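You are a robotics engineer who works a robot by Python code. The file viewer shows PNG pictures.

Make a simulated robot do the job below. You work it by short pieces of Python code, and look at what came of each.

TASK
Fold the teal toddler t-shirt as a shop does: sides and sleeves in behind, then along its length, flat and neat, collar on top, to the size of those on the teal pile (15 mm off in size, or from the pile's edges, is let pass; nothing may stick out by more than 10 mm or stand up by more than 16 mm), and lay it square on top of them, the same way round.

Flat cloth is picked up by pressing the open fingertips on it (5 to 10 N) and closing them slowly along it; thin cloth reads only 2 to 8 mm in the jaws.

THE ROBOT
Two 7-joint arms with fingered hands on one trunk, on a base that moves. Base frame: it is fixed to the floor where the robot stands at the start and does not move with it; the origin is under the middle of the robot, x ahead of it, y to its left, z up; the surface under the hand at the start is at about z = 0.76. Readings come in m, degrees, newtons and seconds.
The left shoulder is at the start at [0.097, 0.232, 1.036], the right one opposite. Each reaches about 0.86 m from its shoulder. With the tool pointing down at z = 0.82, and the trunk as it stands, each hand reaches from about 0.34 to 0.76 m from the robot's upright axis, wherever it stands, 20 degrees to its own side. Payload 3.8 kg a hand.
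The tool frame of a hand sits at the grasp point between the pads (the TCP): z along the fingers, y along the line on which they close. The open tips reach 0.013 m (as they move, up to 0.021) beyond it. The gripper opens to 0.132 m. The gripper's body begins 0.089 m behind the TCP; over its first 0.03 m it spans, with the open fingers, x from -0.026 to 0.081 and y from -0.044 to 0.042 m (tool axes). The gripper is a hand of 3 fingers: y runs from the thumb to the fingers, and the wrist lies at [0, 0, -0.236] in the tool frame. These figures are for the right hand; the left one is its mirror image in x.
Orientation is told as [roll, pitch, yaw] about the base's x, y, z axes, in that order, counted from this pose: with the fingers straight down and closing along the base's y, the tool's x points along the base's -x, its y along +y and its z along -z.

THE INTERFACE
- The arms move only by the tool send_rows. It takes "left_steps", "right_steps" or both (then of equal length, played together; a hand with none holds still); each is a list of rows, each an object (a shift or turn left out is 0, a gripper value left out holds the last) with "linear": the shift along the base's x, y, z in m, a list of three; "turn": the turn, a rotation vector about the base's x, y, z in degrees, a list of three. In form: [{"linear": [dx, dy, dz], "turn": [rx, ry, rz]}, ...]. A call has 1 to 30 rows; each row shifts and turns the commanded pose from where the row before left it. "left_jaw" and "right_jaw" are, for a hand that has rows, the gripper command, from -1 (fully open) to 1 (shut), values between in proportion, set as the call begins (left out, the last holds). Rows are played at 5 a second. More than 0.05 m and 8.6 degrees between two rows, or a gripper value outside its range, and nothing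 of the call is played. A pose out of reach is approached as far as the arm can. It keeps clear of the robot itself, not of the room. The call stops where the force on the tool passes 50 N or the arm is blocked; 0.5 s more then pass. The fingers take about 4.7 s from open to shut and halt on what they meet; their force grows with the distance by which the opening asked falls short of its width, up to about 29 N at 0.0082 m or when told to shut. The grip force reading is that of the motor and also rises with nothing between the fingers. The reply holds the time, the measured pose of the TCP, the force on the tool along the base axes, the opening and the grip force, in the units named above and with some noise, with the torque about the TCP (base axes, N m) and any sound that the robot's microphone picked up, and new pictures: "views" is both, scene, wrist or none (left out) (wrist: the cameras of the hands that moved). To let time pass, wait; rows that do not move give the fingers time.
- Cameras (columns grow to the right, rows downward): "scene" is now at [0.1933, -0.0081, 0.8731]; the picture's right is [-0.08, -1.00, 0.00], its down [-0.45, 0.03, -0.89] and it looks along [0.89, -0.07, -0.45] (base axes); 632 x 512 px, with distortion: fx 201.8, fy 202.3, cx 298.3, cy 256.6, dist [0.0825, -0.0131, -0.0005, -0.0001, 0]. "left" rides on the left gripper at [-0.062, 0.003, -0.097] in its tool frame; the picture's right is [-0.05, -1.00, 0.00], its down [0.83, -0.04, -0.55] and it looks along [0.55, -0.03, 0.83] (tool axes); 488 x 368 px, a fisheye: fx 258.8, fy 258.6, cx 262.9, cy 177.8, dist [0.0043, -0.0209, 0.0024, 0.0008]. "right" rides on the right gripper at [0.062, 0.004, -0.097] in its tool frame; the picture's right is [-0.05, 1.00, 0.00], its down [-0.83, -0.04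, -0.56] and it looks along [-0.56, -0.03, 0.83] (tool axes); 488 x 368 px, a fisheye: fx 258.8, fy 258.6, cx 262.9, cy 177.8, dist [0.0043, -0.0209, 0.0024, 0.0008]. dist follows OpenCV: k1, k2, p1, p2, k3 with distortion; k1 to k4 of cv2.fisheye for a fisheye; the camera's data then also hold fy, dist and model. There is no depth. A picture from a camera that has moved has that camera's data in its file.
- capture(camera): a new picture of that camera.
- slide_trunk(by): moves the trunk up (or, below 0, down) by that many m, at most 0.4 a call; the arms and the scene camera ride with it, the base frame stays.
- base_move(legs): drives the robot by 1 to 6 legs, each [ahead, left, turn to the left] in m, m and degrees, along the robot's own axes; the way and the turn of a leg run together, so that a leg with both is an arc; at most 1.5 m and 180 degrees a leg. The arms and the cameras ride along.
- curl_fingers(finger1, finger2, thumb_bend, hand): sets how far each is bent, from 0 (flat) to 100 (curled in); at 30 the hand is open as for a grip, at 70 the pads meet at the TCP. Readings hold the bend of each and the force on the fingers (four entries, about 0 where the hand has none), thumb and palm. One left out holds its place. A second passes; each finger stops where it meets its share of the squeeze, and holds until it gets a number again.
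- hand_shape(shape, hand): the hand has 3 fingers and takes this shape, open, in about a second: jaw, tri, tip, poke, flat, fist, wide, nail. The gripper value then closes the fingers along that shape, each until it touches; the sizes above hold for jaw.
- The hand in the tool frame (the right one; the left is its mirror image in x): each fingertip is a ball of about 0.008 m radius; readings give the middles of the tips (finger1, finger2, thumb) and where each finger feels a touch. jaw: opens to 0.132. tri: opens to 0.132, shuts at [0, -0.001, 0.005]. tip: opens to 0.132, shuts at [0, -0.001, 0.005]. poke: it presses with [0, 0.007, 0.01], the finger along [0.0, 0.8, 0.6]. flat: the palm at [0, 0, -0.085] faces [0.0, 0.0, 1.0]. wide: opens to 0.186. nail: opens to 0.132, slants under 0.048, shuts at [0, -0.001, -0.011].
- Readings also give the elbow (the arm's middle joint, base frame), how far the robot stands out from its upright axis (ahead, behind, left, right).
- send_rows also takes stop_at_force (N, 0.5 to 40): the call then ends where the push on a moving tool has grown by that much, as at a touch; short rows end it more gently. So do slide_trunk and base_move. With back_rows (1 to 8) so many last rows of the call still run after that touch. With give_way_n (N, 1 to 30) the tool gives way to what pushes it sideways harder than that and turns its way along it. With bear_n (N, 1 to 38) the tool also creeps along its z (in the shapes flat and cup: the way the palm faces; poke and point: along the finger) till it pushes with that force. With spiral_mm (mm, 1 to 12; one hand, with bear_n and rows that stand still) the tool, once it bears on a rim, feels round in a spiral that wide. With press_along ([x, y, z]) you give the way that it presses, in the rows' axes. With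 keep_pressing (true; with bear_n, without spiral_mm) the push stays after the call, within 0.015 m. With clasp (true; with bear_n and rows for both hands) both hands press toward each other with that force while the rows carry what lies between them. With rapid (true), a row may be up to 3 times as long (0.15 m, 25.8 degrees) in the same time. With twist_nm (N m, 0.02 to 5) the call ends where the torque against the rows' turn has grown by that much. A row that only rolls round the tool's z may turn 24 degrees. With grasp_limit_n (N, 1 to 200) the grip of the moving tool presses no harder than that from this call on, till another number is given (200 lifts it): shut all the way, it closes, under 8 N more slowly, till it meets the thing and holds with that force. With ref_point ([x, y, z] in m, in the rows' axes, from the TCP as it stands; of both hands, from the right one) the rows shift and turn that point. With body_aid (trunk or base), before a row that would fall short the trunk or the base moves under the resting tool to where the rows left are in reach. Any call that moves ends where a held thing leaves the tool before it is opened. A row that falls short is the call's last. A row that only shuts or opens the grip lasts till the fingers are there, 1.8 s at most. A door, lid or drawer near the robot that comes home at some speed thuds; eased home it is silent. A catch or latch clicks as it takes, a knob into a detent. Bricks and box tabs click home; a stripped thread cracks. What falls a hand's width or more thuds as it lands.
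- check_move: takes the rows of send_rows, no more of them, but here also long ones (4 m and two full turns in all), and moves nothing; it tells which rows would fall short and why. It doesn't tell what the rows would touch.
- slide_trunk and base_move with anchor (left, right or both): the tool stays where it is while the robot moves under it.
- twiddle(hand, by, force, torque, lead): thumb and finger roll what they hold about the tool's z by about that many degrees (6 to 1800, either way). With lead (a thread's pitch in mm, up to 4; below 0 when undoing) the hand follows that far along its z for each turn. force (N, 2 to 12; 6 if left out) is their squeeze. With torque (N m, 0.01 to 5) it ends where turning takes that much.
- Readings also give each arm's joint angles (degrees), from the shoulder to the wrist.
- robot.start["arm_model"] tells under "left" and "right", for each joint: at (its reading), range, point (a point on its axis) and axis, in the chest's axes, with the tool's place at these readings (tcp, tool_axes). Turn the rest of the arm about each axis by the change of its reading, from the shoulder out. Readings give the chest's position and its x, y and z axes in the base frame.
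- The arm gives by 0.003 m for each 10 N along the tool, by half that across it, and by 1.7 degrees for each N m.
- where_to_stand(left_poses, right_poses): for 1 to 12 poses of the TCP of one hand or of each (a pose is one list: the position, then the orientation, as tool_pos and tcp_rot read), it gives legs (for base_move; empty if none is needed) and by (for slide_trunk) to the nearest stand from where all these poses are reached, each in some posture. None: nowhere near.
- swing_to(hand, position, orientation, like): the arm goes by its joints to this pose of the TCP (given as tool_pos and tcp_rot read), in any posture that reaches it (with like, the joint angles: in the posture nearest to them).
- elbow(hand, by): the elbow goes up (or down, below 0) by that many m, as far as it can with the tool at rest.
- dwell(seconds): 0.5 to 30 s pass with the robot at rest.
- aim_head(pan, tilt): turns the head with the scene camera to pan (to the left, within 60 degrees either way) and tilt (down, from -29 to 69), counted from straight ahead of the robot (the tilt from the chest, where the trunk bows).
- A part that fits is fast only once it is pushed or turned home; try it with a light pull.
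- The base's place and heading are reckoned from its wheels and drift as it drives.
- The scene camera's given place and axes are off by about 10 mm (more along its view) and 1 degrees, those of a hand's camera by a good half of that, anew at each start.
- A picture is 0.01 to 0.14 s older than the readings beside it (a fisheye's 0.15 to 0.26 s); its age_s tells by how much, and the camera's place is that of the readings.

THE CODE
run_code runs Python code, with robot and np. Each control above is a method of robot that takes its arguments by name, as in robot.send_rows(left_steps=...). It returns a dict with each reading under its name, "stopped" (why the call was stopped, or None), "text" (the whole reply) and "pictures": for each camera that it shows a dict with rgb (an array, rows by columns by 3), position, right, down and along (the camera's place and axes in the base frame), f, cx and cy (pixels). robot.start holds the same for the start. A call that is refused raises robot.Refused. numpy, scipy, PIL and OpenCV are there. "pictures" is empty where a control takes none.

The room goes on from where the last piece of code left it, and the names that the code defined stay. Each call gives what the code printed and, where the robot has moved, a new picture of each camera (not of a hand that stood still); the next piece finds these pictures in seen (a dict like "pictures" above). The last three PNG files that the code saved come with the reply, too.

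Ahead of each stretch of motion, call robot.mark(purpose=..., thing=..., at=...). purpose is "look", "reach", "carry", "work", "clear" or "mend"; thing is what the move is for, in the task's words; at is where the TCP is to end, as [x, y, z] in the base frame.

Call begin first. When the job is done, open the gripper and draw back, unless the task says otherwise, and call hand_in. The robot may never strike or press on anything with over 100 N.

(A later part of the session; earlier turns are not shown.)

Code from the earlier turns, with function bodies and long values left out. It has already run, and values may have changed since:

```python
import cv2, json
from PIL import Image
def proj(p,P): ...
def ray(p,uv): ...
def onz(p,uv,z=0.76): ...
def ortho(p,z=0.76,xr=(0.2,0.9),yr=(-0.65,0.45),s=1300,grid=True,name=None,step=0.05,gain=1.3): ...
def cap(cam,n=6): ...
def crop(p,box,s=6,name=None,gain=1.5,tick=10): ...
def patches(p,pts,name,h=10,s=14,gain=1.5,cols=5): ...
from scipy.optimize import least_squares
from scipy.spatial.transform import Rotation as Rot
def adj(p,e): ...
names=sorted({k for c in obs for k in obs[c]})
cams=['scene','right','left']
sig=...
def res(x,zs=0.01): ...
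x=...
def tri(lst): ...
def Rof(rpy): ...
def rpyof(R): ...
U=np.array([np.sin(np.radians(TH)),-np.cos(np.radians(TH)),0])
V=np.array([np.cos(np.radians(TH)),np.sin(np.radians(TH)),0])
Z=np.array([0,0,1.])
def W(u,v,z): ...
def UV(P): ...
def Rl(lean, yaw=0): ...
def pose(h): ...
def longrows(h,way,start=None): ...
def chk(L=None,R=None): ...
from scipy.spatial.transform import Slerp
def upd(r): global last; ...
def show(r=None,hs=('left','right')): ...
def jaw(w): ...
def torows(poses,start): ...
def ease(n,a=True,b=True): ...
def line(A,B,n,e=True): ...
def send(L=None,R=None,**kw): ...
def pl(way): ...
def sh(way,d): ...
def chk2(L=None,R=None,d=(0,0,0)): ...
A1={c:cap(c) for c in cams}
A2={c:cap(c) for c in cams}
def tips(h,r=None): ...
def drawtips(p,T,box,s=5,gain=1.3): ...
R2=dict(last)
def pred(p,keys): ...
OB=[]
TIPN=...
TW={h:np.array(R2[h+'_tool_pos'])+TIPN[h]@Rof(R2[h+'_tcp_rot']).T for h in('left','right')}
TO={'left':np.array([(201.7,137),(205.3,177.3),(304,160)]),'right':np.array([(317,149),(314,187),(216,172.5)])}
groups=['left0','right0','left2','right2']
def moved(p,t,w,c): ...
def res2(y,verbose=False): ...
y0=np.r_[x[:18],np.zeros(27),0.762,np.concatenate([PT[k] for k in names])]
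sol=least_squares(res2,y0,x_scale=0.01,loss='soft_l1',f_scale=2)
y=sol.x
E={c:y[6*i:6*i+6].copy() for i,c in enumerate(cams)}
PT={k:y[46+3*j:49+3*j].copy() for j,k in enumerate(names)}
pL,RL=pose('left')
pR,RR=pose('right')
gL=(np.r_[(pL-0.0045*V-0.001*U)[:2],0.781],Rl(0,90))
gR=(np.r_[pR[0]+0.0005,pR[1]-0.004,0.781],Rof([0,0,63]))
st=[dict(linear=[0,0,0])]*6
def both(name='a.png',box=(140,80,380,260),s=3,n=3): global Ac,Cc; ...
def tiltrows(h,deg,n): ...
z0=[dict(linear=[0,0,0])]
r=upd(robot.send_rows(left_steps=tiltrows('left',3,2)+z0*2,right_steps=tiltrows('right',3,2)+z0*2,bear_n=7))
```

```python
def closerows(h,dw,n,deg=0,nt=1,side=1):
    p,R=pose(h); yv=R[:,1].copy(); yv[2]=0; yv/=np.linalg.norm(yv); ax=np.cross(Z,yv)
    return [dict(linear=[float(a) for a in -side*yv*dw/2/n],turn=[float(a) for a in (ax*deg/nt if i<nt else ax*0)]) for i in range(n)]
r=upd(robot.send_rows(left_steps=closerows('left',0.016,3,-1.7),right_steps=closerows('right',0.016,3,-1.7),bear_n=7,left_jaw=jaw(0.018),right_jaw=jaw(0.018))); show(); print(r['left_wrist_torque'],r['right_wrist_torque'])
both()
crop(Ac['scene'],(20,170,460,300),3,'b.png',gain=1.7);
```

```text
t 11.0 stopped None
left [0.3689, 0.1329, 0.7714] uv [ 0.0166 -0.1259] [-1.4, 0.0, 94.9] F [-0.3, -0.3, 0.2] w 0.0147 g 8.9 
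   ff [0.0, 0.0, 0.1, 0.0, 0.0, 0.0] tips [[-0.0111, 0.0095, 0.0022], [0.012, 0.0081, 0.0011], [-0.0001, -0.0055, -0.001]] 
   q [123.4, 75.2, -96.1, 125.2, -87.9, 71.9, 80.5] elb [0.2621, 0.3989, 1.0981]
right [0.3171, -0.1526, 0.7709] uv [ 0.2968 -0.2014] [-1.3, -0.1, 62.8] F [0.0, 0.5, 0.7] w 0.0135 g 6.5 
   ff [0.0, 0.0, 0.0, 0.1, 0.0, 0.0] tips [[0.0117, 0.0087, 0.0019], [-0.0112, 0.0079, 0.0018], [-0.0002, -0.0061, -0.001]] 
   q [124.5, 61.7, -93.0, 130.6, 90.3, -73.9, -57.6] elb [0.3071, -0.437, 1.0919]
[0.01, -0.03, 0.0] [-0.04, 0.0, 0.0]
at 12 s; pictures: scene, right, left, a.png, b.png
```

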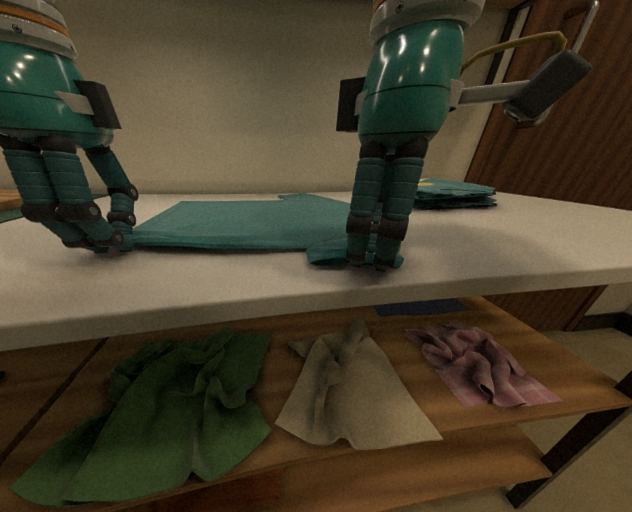

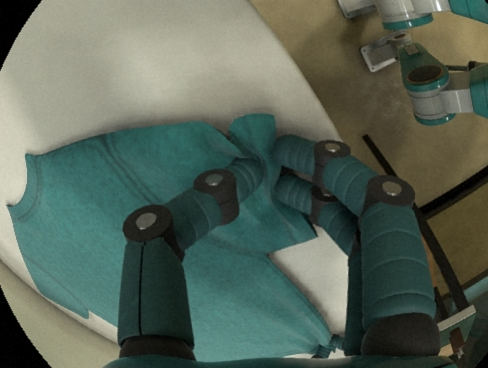

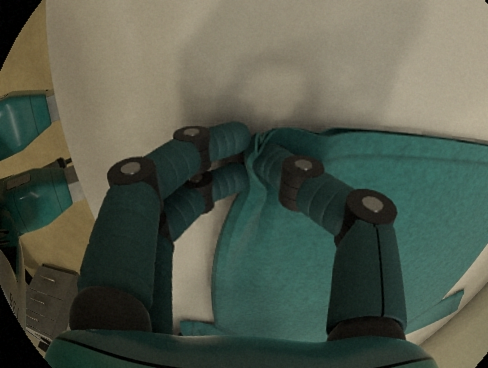

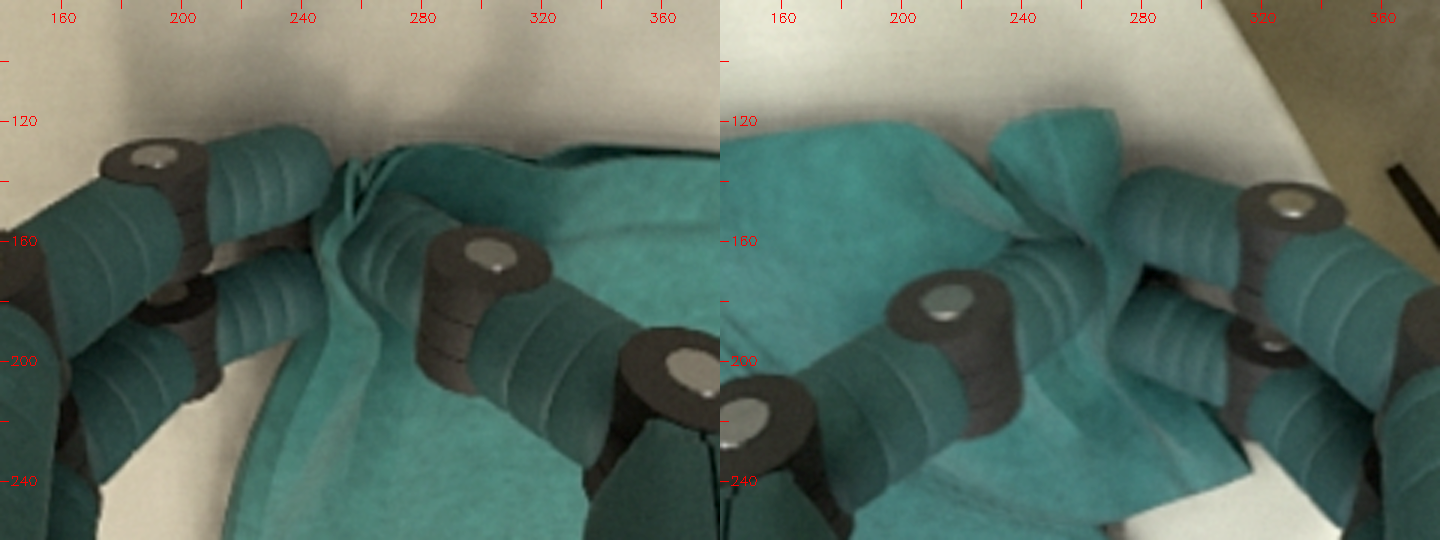

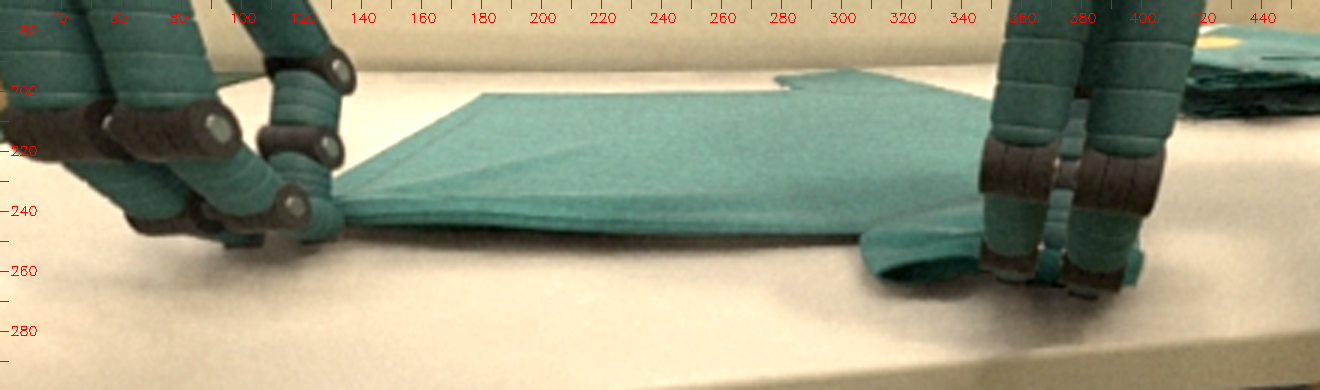

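```python
def spl(start,way,n,e=True):
    # smooth curve through way points, timed by arc length
    from scipy.interpolate import PchipInterpolator
    P=np.array([start[0]]+[w[0] for w in way]); Rm=Rot.from_matrix([start[1]]+[w[1] for w in way])
    s=np.r_[0,np.cumsum(np.linalg.norm(np.diff(P,axis=0),axis=1)+1e-4)]; s/=s[-1]
    f=PchipInterpolator(s,P); sl=Slerp(s,Rm)
    t=np.clip(ease(n) if e else np.arange(1,n+1)/n,0,1)
    return [(f(a),sl(a).as_matrix()) for a in t]
sL,sR=pose('left'),pose('right')
wl=[(sL[0]-0.012*V+0.009*Z,sL[1]),(sL[0]-0.066*V+0.014*Z,Rl(0,90))]
wr=[(sR[0]-0.012*V+0.009*Z,sR[1]),(sR[0]-0.066*V+0.014*Z,Rof([0,0,63]))]
chk2(wl,wr)
robot.mark(purpose='work',thing='teal t-shirt, drawn clear of the wall',at=[float(a) for a in wr[-1][0]])
send(spl(sL,wl,9),spl(sR,wr,9)); show()
both()
crop(Ac['scene'],(0,170,500,320),3,'b.png',gain=1.7);
```

```text
every row is in reach
t 13.8 stopped stopped in row 5 (right hand): the held thing left the tool; the commanded pose is now the measured one
left [0.3375, 0.1307, 0.7841] uv [ 0.0162 -0.1574] [-1.1, -0.1, 94.9] F [0.3, 0.1, 0.0] w 0.007 g 0.3 
   ff [0.0, 0.0, 0.0, 0.0, 0.0, 0.1] tips [[-0.0122, 0.0113, 0.0044], [0.012, 0.0108, 0.0047], [-0.0002, -0.0129, 0.0036]] 
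   q [124.6, 77.2, -94.8, 131.7, -87.2, 73.3, 85.1] elb [0.254, 0.406, 1.104]
right [0.2851, -0.1558, 0.7833] uv [ 0.2973 -0.2336] [-0.6, 0.1, 62.8] F [0.0, 0.1, 0.4] w 0.0177 g 0.0 
   ff [0.0, 0.0, 0.0, 0.1, 0.0, 0.0] tips [[0.0114, 0.0169, 0.005], [-0.0116, 0.0169, 0.0063], [0.0004, -0.0186, 0.0049]] 
   q [125.6, 63.0, -91.4, 136.6, 91.9, -74.8, -52.8] elb [0.3027, -0.4421, 1.0989]
at 14 s; pictures: scene, right, left, a.png, b.png
```

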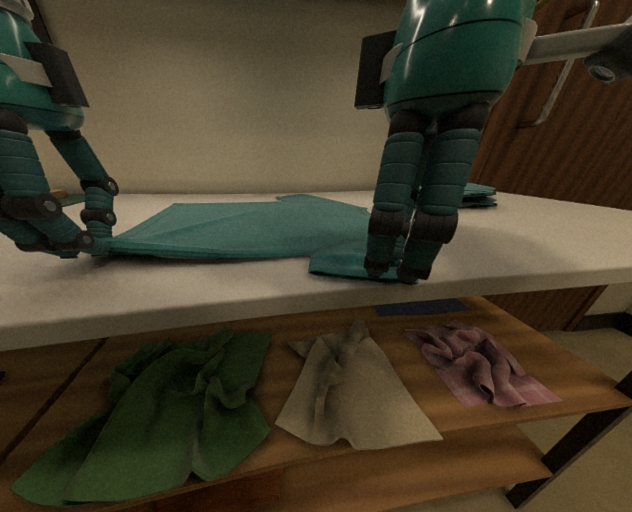

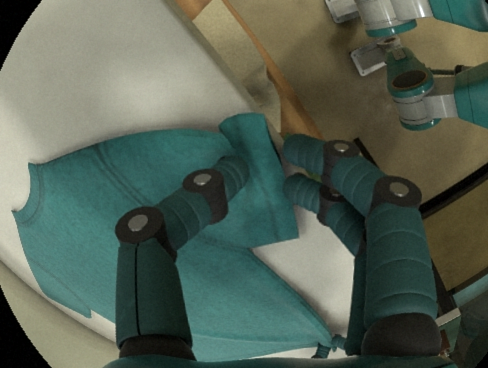

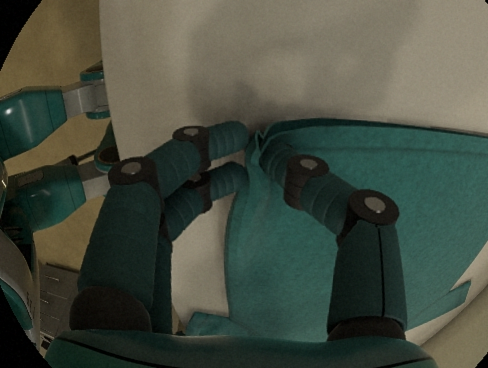

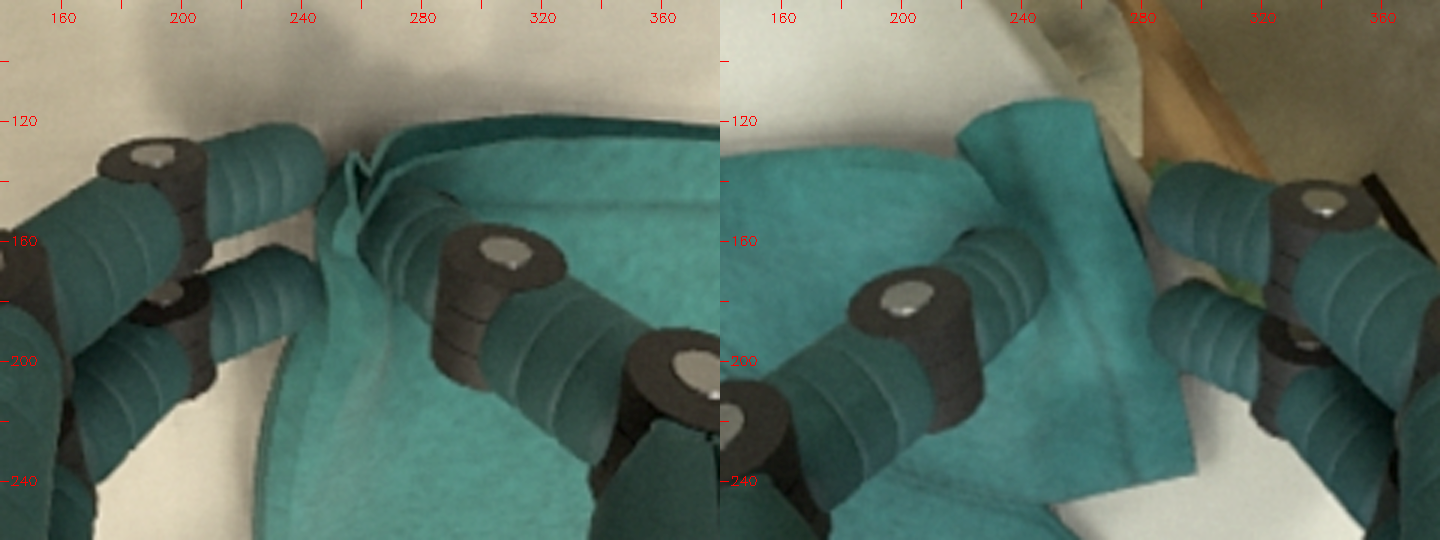

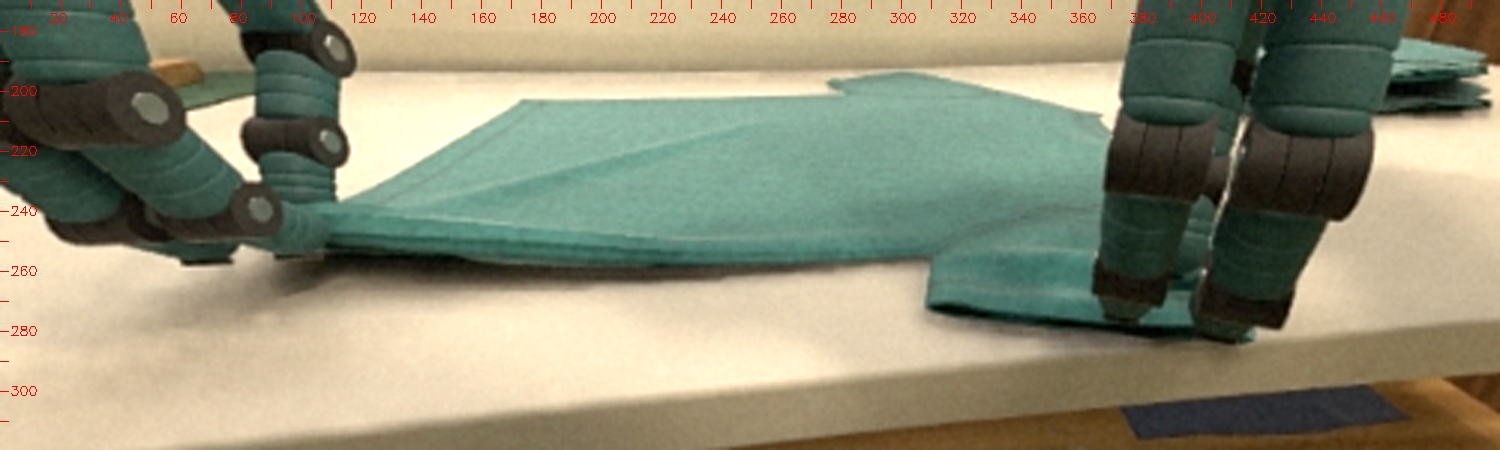

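```python
p,Rr=pose('right')
g=(np.r_[p[:2]-0.002*Rr[:2,1],0.7755],Rof([-0.5,0,63]))
robot.mark(purpose='mend',thing='near sleeve of the teal t-shirt',at=[float(a) for a in g[0]])
send([pose('left')]*3,line(pose('right'),g,3),left_jaw=1,right_jaw=jaw(0.025),grasp_limit_n=12); show()
r=upd(robot.send_rows(right_steps=z0*3,bear_n=5)); show(None,['right']); print(r['right_wrist_torque'])
both()
```

```text
t 14.7 stopped None
left [0.3375, 0.1306, 0.7841] uv [ 0.0163 -0.1574] [-1.0, -0.1, 94.9] F [0.3, 0.2, -0.2] w 0.006 g 11.7 
   ff [0.1, 0.0, 0.1, 0.0, 0.1, 0.0] tips [[-0.0121, 0.0063, 0.0039], [0.0126, 0.0076, 0.0034], [0.0, -0.0078, 0.0018]] 
   q [124.6, 77.2, -94.7, 131.6, -87.2, 73.3, 85.0] elb [0.254, 0.406, 1.104]
right [0.2862, -0.1562, 0.7758] uv [ 0.2978 -0.2325] [-0.5, 0.2, 62.8] F [0.1, 0.0, 1.0] w 0.0243 g 0.0 
   ff [0.0, 0.0, 0.1, 0.1, 0.1, 0.0] tips [[0.0122, 0.0195, 0.0044], [-0.0115, 0.0194, 0.006], [-0.0006, -0.0212, 0.0034]] 
   q [124.6, 62.7, -92.0, 136.3, 90.6, -74.3, -52.9] elb [0.3041, -0.4419, 1.094]
t 15.8 stopped None
right [0.2876, -0.1568, 0.7744] uv [ 0.2985 -0.2312] [-0.7, 0.0, 62.8] F [0.1, 0.6, 4.5] w 0.024 g 0.0 
   ff [0.0, 0.0, 0.0, 0.0, 0.0, 0.0] tips [[0.0122, 0.0195, 0.0044], [-0.0115, 0.0194, 0.006], [-0.0006, -0.0212, 0.0034]] 
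   q [124.4, 62.8, -92.1, 136.3, 90.1, -74.3, -52.9] elb [0.3039, -0.442, 1.0931]
[-0.04, -0.06, 0.03]
at 16 s; pictures: scene, right, a.png
```

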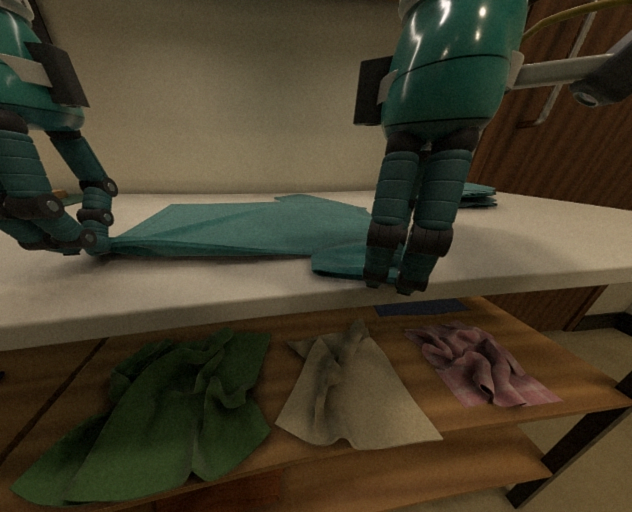

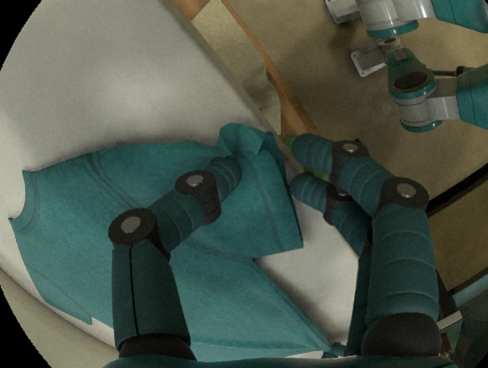

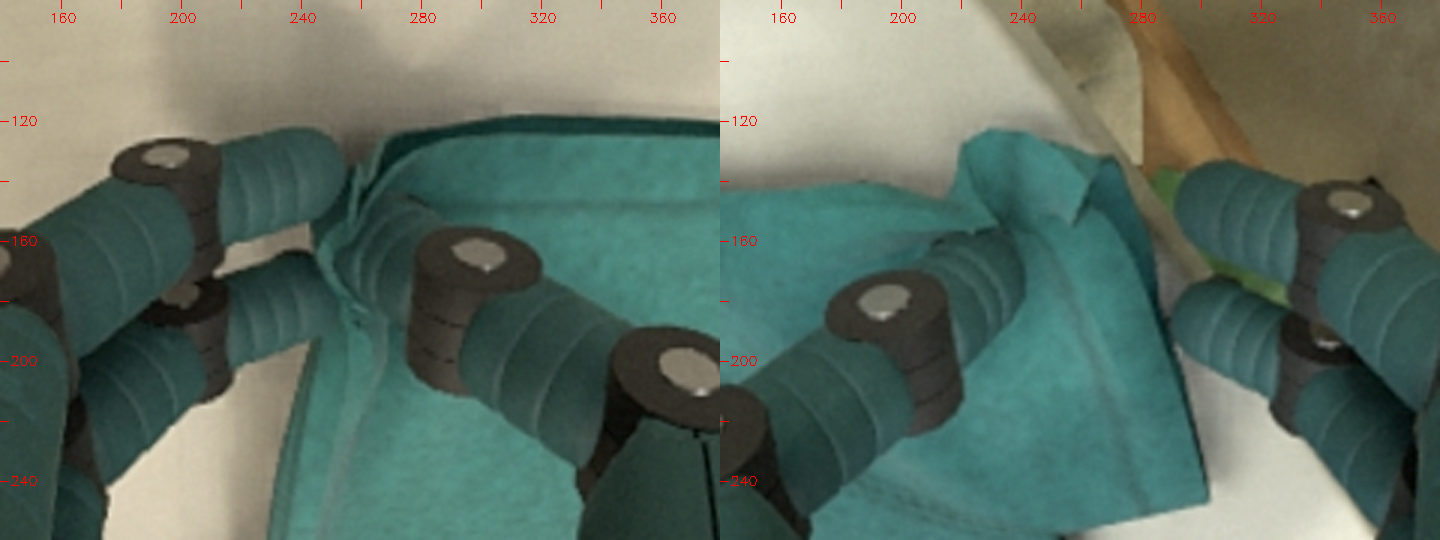

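```python
r=upd(robot.send_rows(right_steps=closerows('right',0.018,4)+z0,bear_n=5,right_jaw=1,grasp_limit_n=12)); show(None,['right'])
both()
```

```text
t 17.3 stopped None
right [0.2953, -0.1604, 0.7749] uv [ 0.3027 -0.2238] [-0.6, 0.1, 62.8] F [-0.3, 0.5, 5.5] w 0.0 g 11.8 
   ff [0.1, 0.1, 0.0, 0.0, 0.0, 0.0] tips [[0.0113, 0.0025, 0.0062], [-0.0114, 0.0041, 0.0069], [-0.0001, -0.0092, 0.004]] 
   q [124.2, 63.6, -92.0, 135.1, 90.5, -74.4, -55.1] elb [0.3018, -0.4471, 1.0928]
at 18 s; pictures: scene, right, a.png
```

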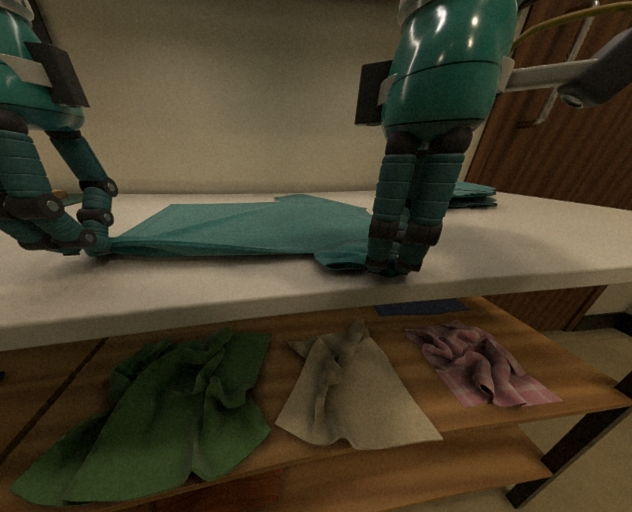

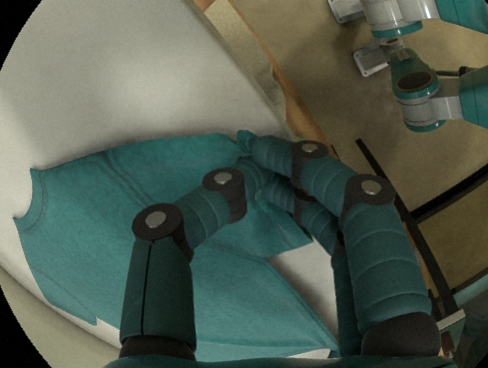

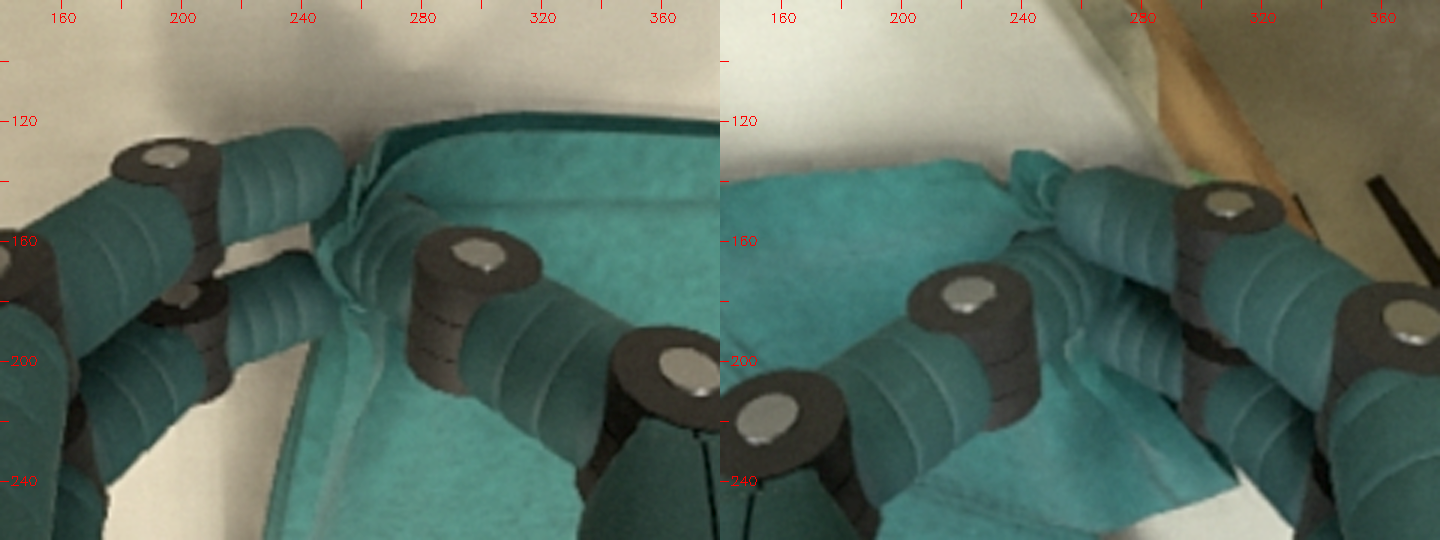

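```python
def outline(im,xr,yr,s,pts,col=(255,0,255),closed=True):
    q=np.array([[(yr[1]-p[1])*s,(xr[1]-p[0])*s] for p in pts]).round().astype(np.int32)
    cv2.polylines(im,[q],closed,col,1); return im
PT['SF2']=np.array([0.757,-0.122,0.761]); PT['SSF']=W(.368,.127,.761)
OUT=[PT[k] for k in('HN','AN','SN1','SN2','SS','CN','CF','SSF','SF2','SF1','AF','HF')]
def views(cs=('scene','left','right'),z=0.762,xr=(0.2,0.8),yr=(-0.32,0.24),s=900,ol=None,name='a.png',step=0.05):
    ims=[]
    for c in cs:
        im=ortho(Cc[c],z,xr,yr,s,step=step)
        if ol is not None: outline(im,xr,yr,s,ol)
        ims.append(im)
    Image.fromarray(np.hstack(ims)).save(name)
views(ol=OUT,s=1100)
```

```text
at 18 s; pictures: a.png
```

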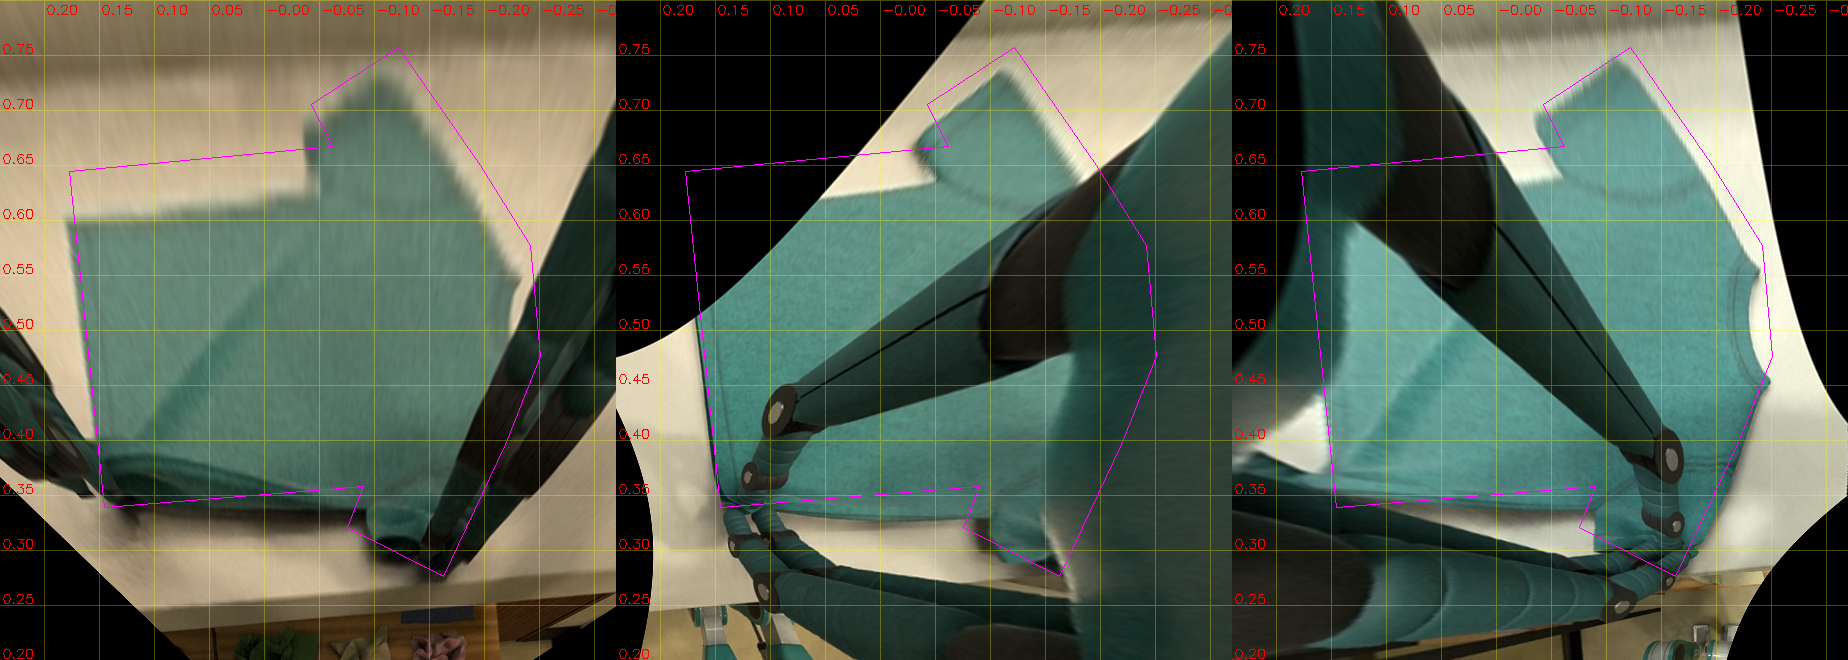

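```python
sL,sR=pose('left'),pose('right')
wl=[(sL[0]-0.002*V,sL[1]),(sL[0]-0.032*V-0.001*U-0.002*Z,Rl(0,90))]
wr=[(sR[0]-0.008*V+0.007*Z,sR[1]),(sR[0]-0.044*V+0.001*U+0.010*Z,Rof([0,0,63]))]
chk2(wl,wr)
robot.mark(purpose='work',thing='teal t-shirt, drawn clear of the wall',at=[float(a) for a in wr[-1][0]])
send(spl(sL,wl,8),spl(sR,wr,8)); show()
both('b.png')
views(ol=[p-0.06*V for p in OUT],s=1100)
```

```text
every row is in reach
t 19.8 stopped None
left [0.3054, 0.1291, 0.7821] uv [ 0.0151 -0.1895] [-0.2, -0.2, 94.8] F [0.2, -0.2, 0.0] w 0.0057 g 12.1 
   ff [0.1, 0.0, 0.0, 0.0, 0.1, 0.0] tips [[-0.0121, 0.0063, 0.0039], [0.0126, 0.0076, 0.0034], [0.0, -0.0078, 0.0018]] 
   q [124.1, 78.1, -94.3, 137.4, -88.0, 73.5, 89.8] elb [0.25, 0.41, 1.103]
right [0.2513, -0.1653, 0.7829] uv [ 0.3039 -0.2681] [0.1, -0.2, 63.3] F [0.4, 0.6, 0.4] w 0.0 g 12.4 
   ff [0.0, 0.1, 0.1, 0.0, 0.0, 0.0] tips [[0.0118, -0.0029, 0.0031], [-0.0117, 0.0038, 0.0063], [0.0003, -0.0061, 0.0033]] 
   q [124.7, 64.8, -90.5, 143.6, 90.4, -74.6, -48.0] elb [0.2979, -0.4509, 1.0971]
at 20 s; pictures: scene, right, left, b.png, a.png
```

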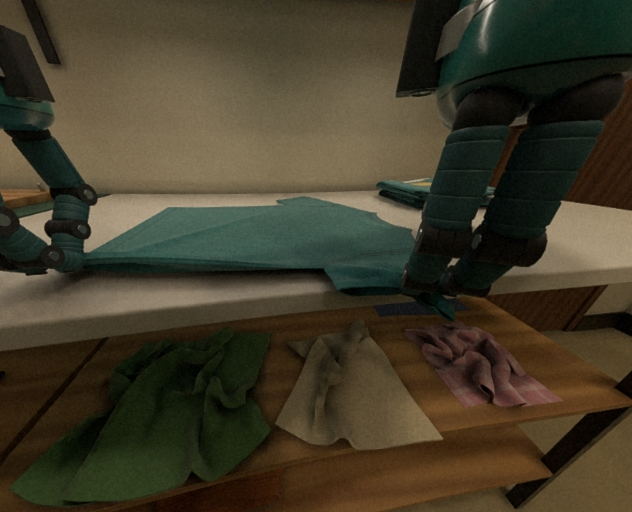

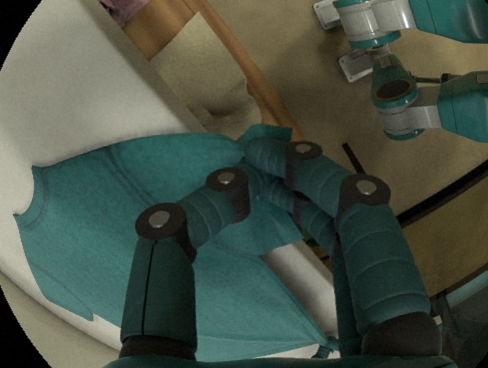

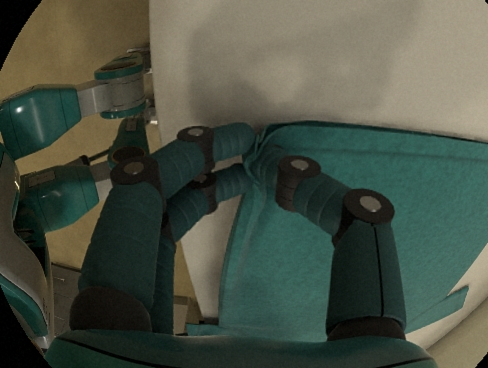

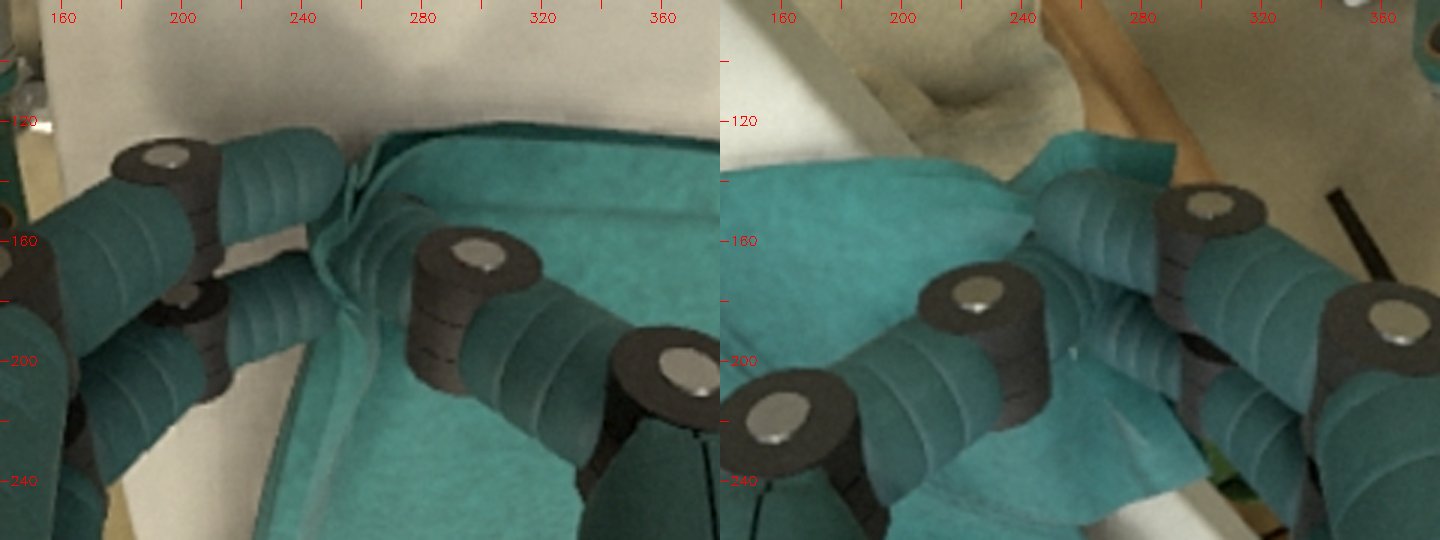

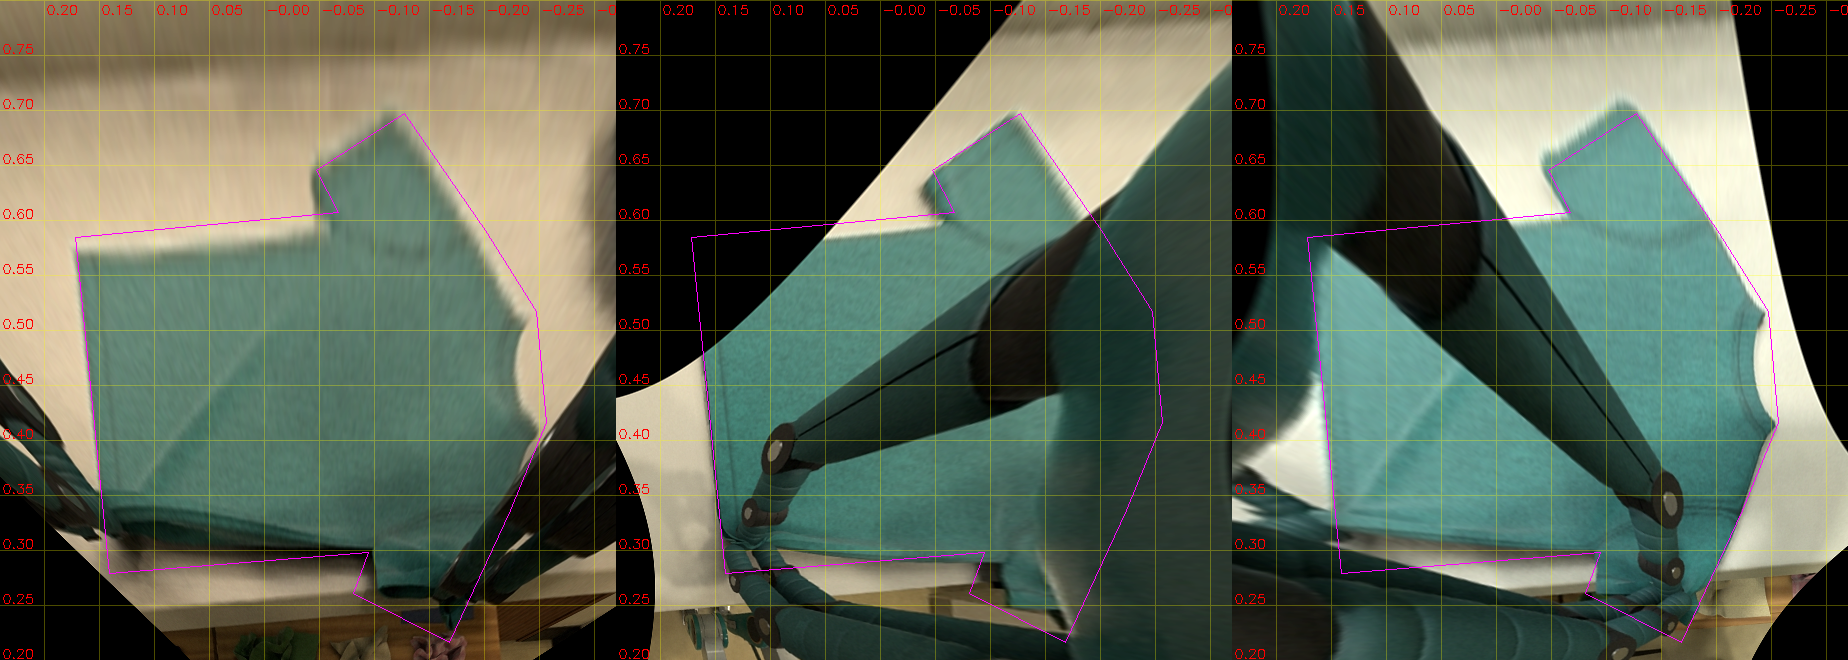

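```python
def vc(u): return -0.072+0.009*u/0.4
def arc(start,u1,v1,z1,h,lean,yaw0,yaw1,n,lean0=0):
    u0,v0=UV(start[0]); z0_=start[0][2]; out=[]
    for t in ease(n):
        a=np.pi*t; s=0.5*(0.5-0.5*np.cos(a))+0.5*t
        z=z0_+(z1-z0_)*t+h*np.sin(np.pi*t**0.9)
        out.append((W(u0+(u1-u0)*s,v0+(v1-v0)*s,z),Rl(lean0+(lean-lean0)*t,yaw0+(yaw1-yaw0)*t)))
    return out
n=18
wl=arc(pose('left'),0.015,vc(.015)-0.047,0.787,0.016,35,90,90,n)
wr=arc(pose('right'),0.300,vc(.3)+0.037,0.790,0.075,28,58.5,115,n)
chk2(wl,wr)
print(np.round([np.r_[UV(p),p[2]] for p,_ in wr],3).tolist())
robot.mark(purpose='work',thing='near side and sleeve of the teal t-shirt, folded in',at=[float(a) for a in wr[-1][0]])
send(wl[:],wr[:]); show()
both('b.png',box=(60,40,440,330),s=2)
crop(Ac['scene'],(60,150,460,290),4,'c.png',gain=1.7)
views(ol=[p+vc(UV(p)[0])*V for p in OUT],s=1100)
```

```text
every row is in reach
[[0.304, -0.264, 0.794], [0.304, -0.258, 0.805], [0.304, -0.25, 0.817], [0.303, -0.239, 0.829], [0.303, -0.226, 0.84], [0.303, -0.21, 0.85], [0.303, -0.191, 0.857], [0.302, -0.17, 0.861], [0.302, -0.148, 0.861], [0.302, -0.126, 0.858], [0.301, -0.106, 0.852], [0.301, -0.087, 0.844], [0.301, -0.07, 0.834], [0.3, -0.057, 0.824], [0.3, -0.046, 0.814], [0.3, -0.038, 0.804], [0.3, -0.032, 0.796], [0.3, -0.028, 0.79]]
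t 23.8 stopped None
left [0.3763, 0.1351, 0.7877] uv [ 0.015  -0.1184] [35.1, 0.0, 95.0] F [1.1, 0.2, 0.3] w 0.0055 g 12.3 
   ff [0.0, 0.1, 0.0, 0.0, 0.0, 0.0] tips [[-0.0115, 0.0079, 0.0042], [0.0125, 0.0065, 0.0051], [0.0, -0.0066, 0.0019]] 
   q [117.6, 62.2, -93.4, 88.3, -53.6, 94.5, 52.3] elb [0.306, 0.349, 1.0619]
right [0.4893, -0.1416, 0.7896] uv [ 0.3002 -0.0289] [25.8, -11.3, 117.0] F [-0.4, 0.0, 0.6] w 0.0 g 12.1 
   ff [0.0, 0.0, 0.0, 0.0, 0.1, 0.0] tips [[0.0118, -0.0029, 0.0031], [-0.0123, 0.0042, 0.006], [0.0003, -0.0061, 0.0033]] 
   q [118.3, 33.4, -84.3, 47.4, 113.0, -106.5, -168.8] elb [0.3528, -0.2971, 1.029]
at 24 s; pictures: scene, right, left, b.png, c.png, a.png
```

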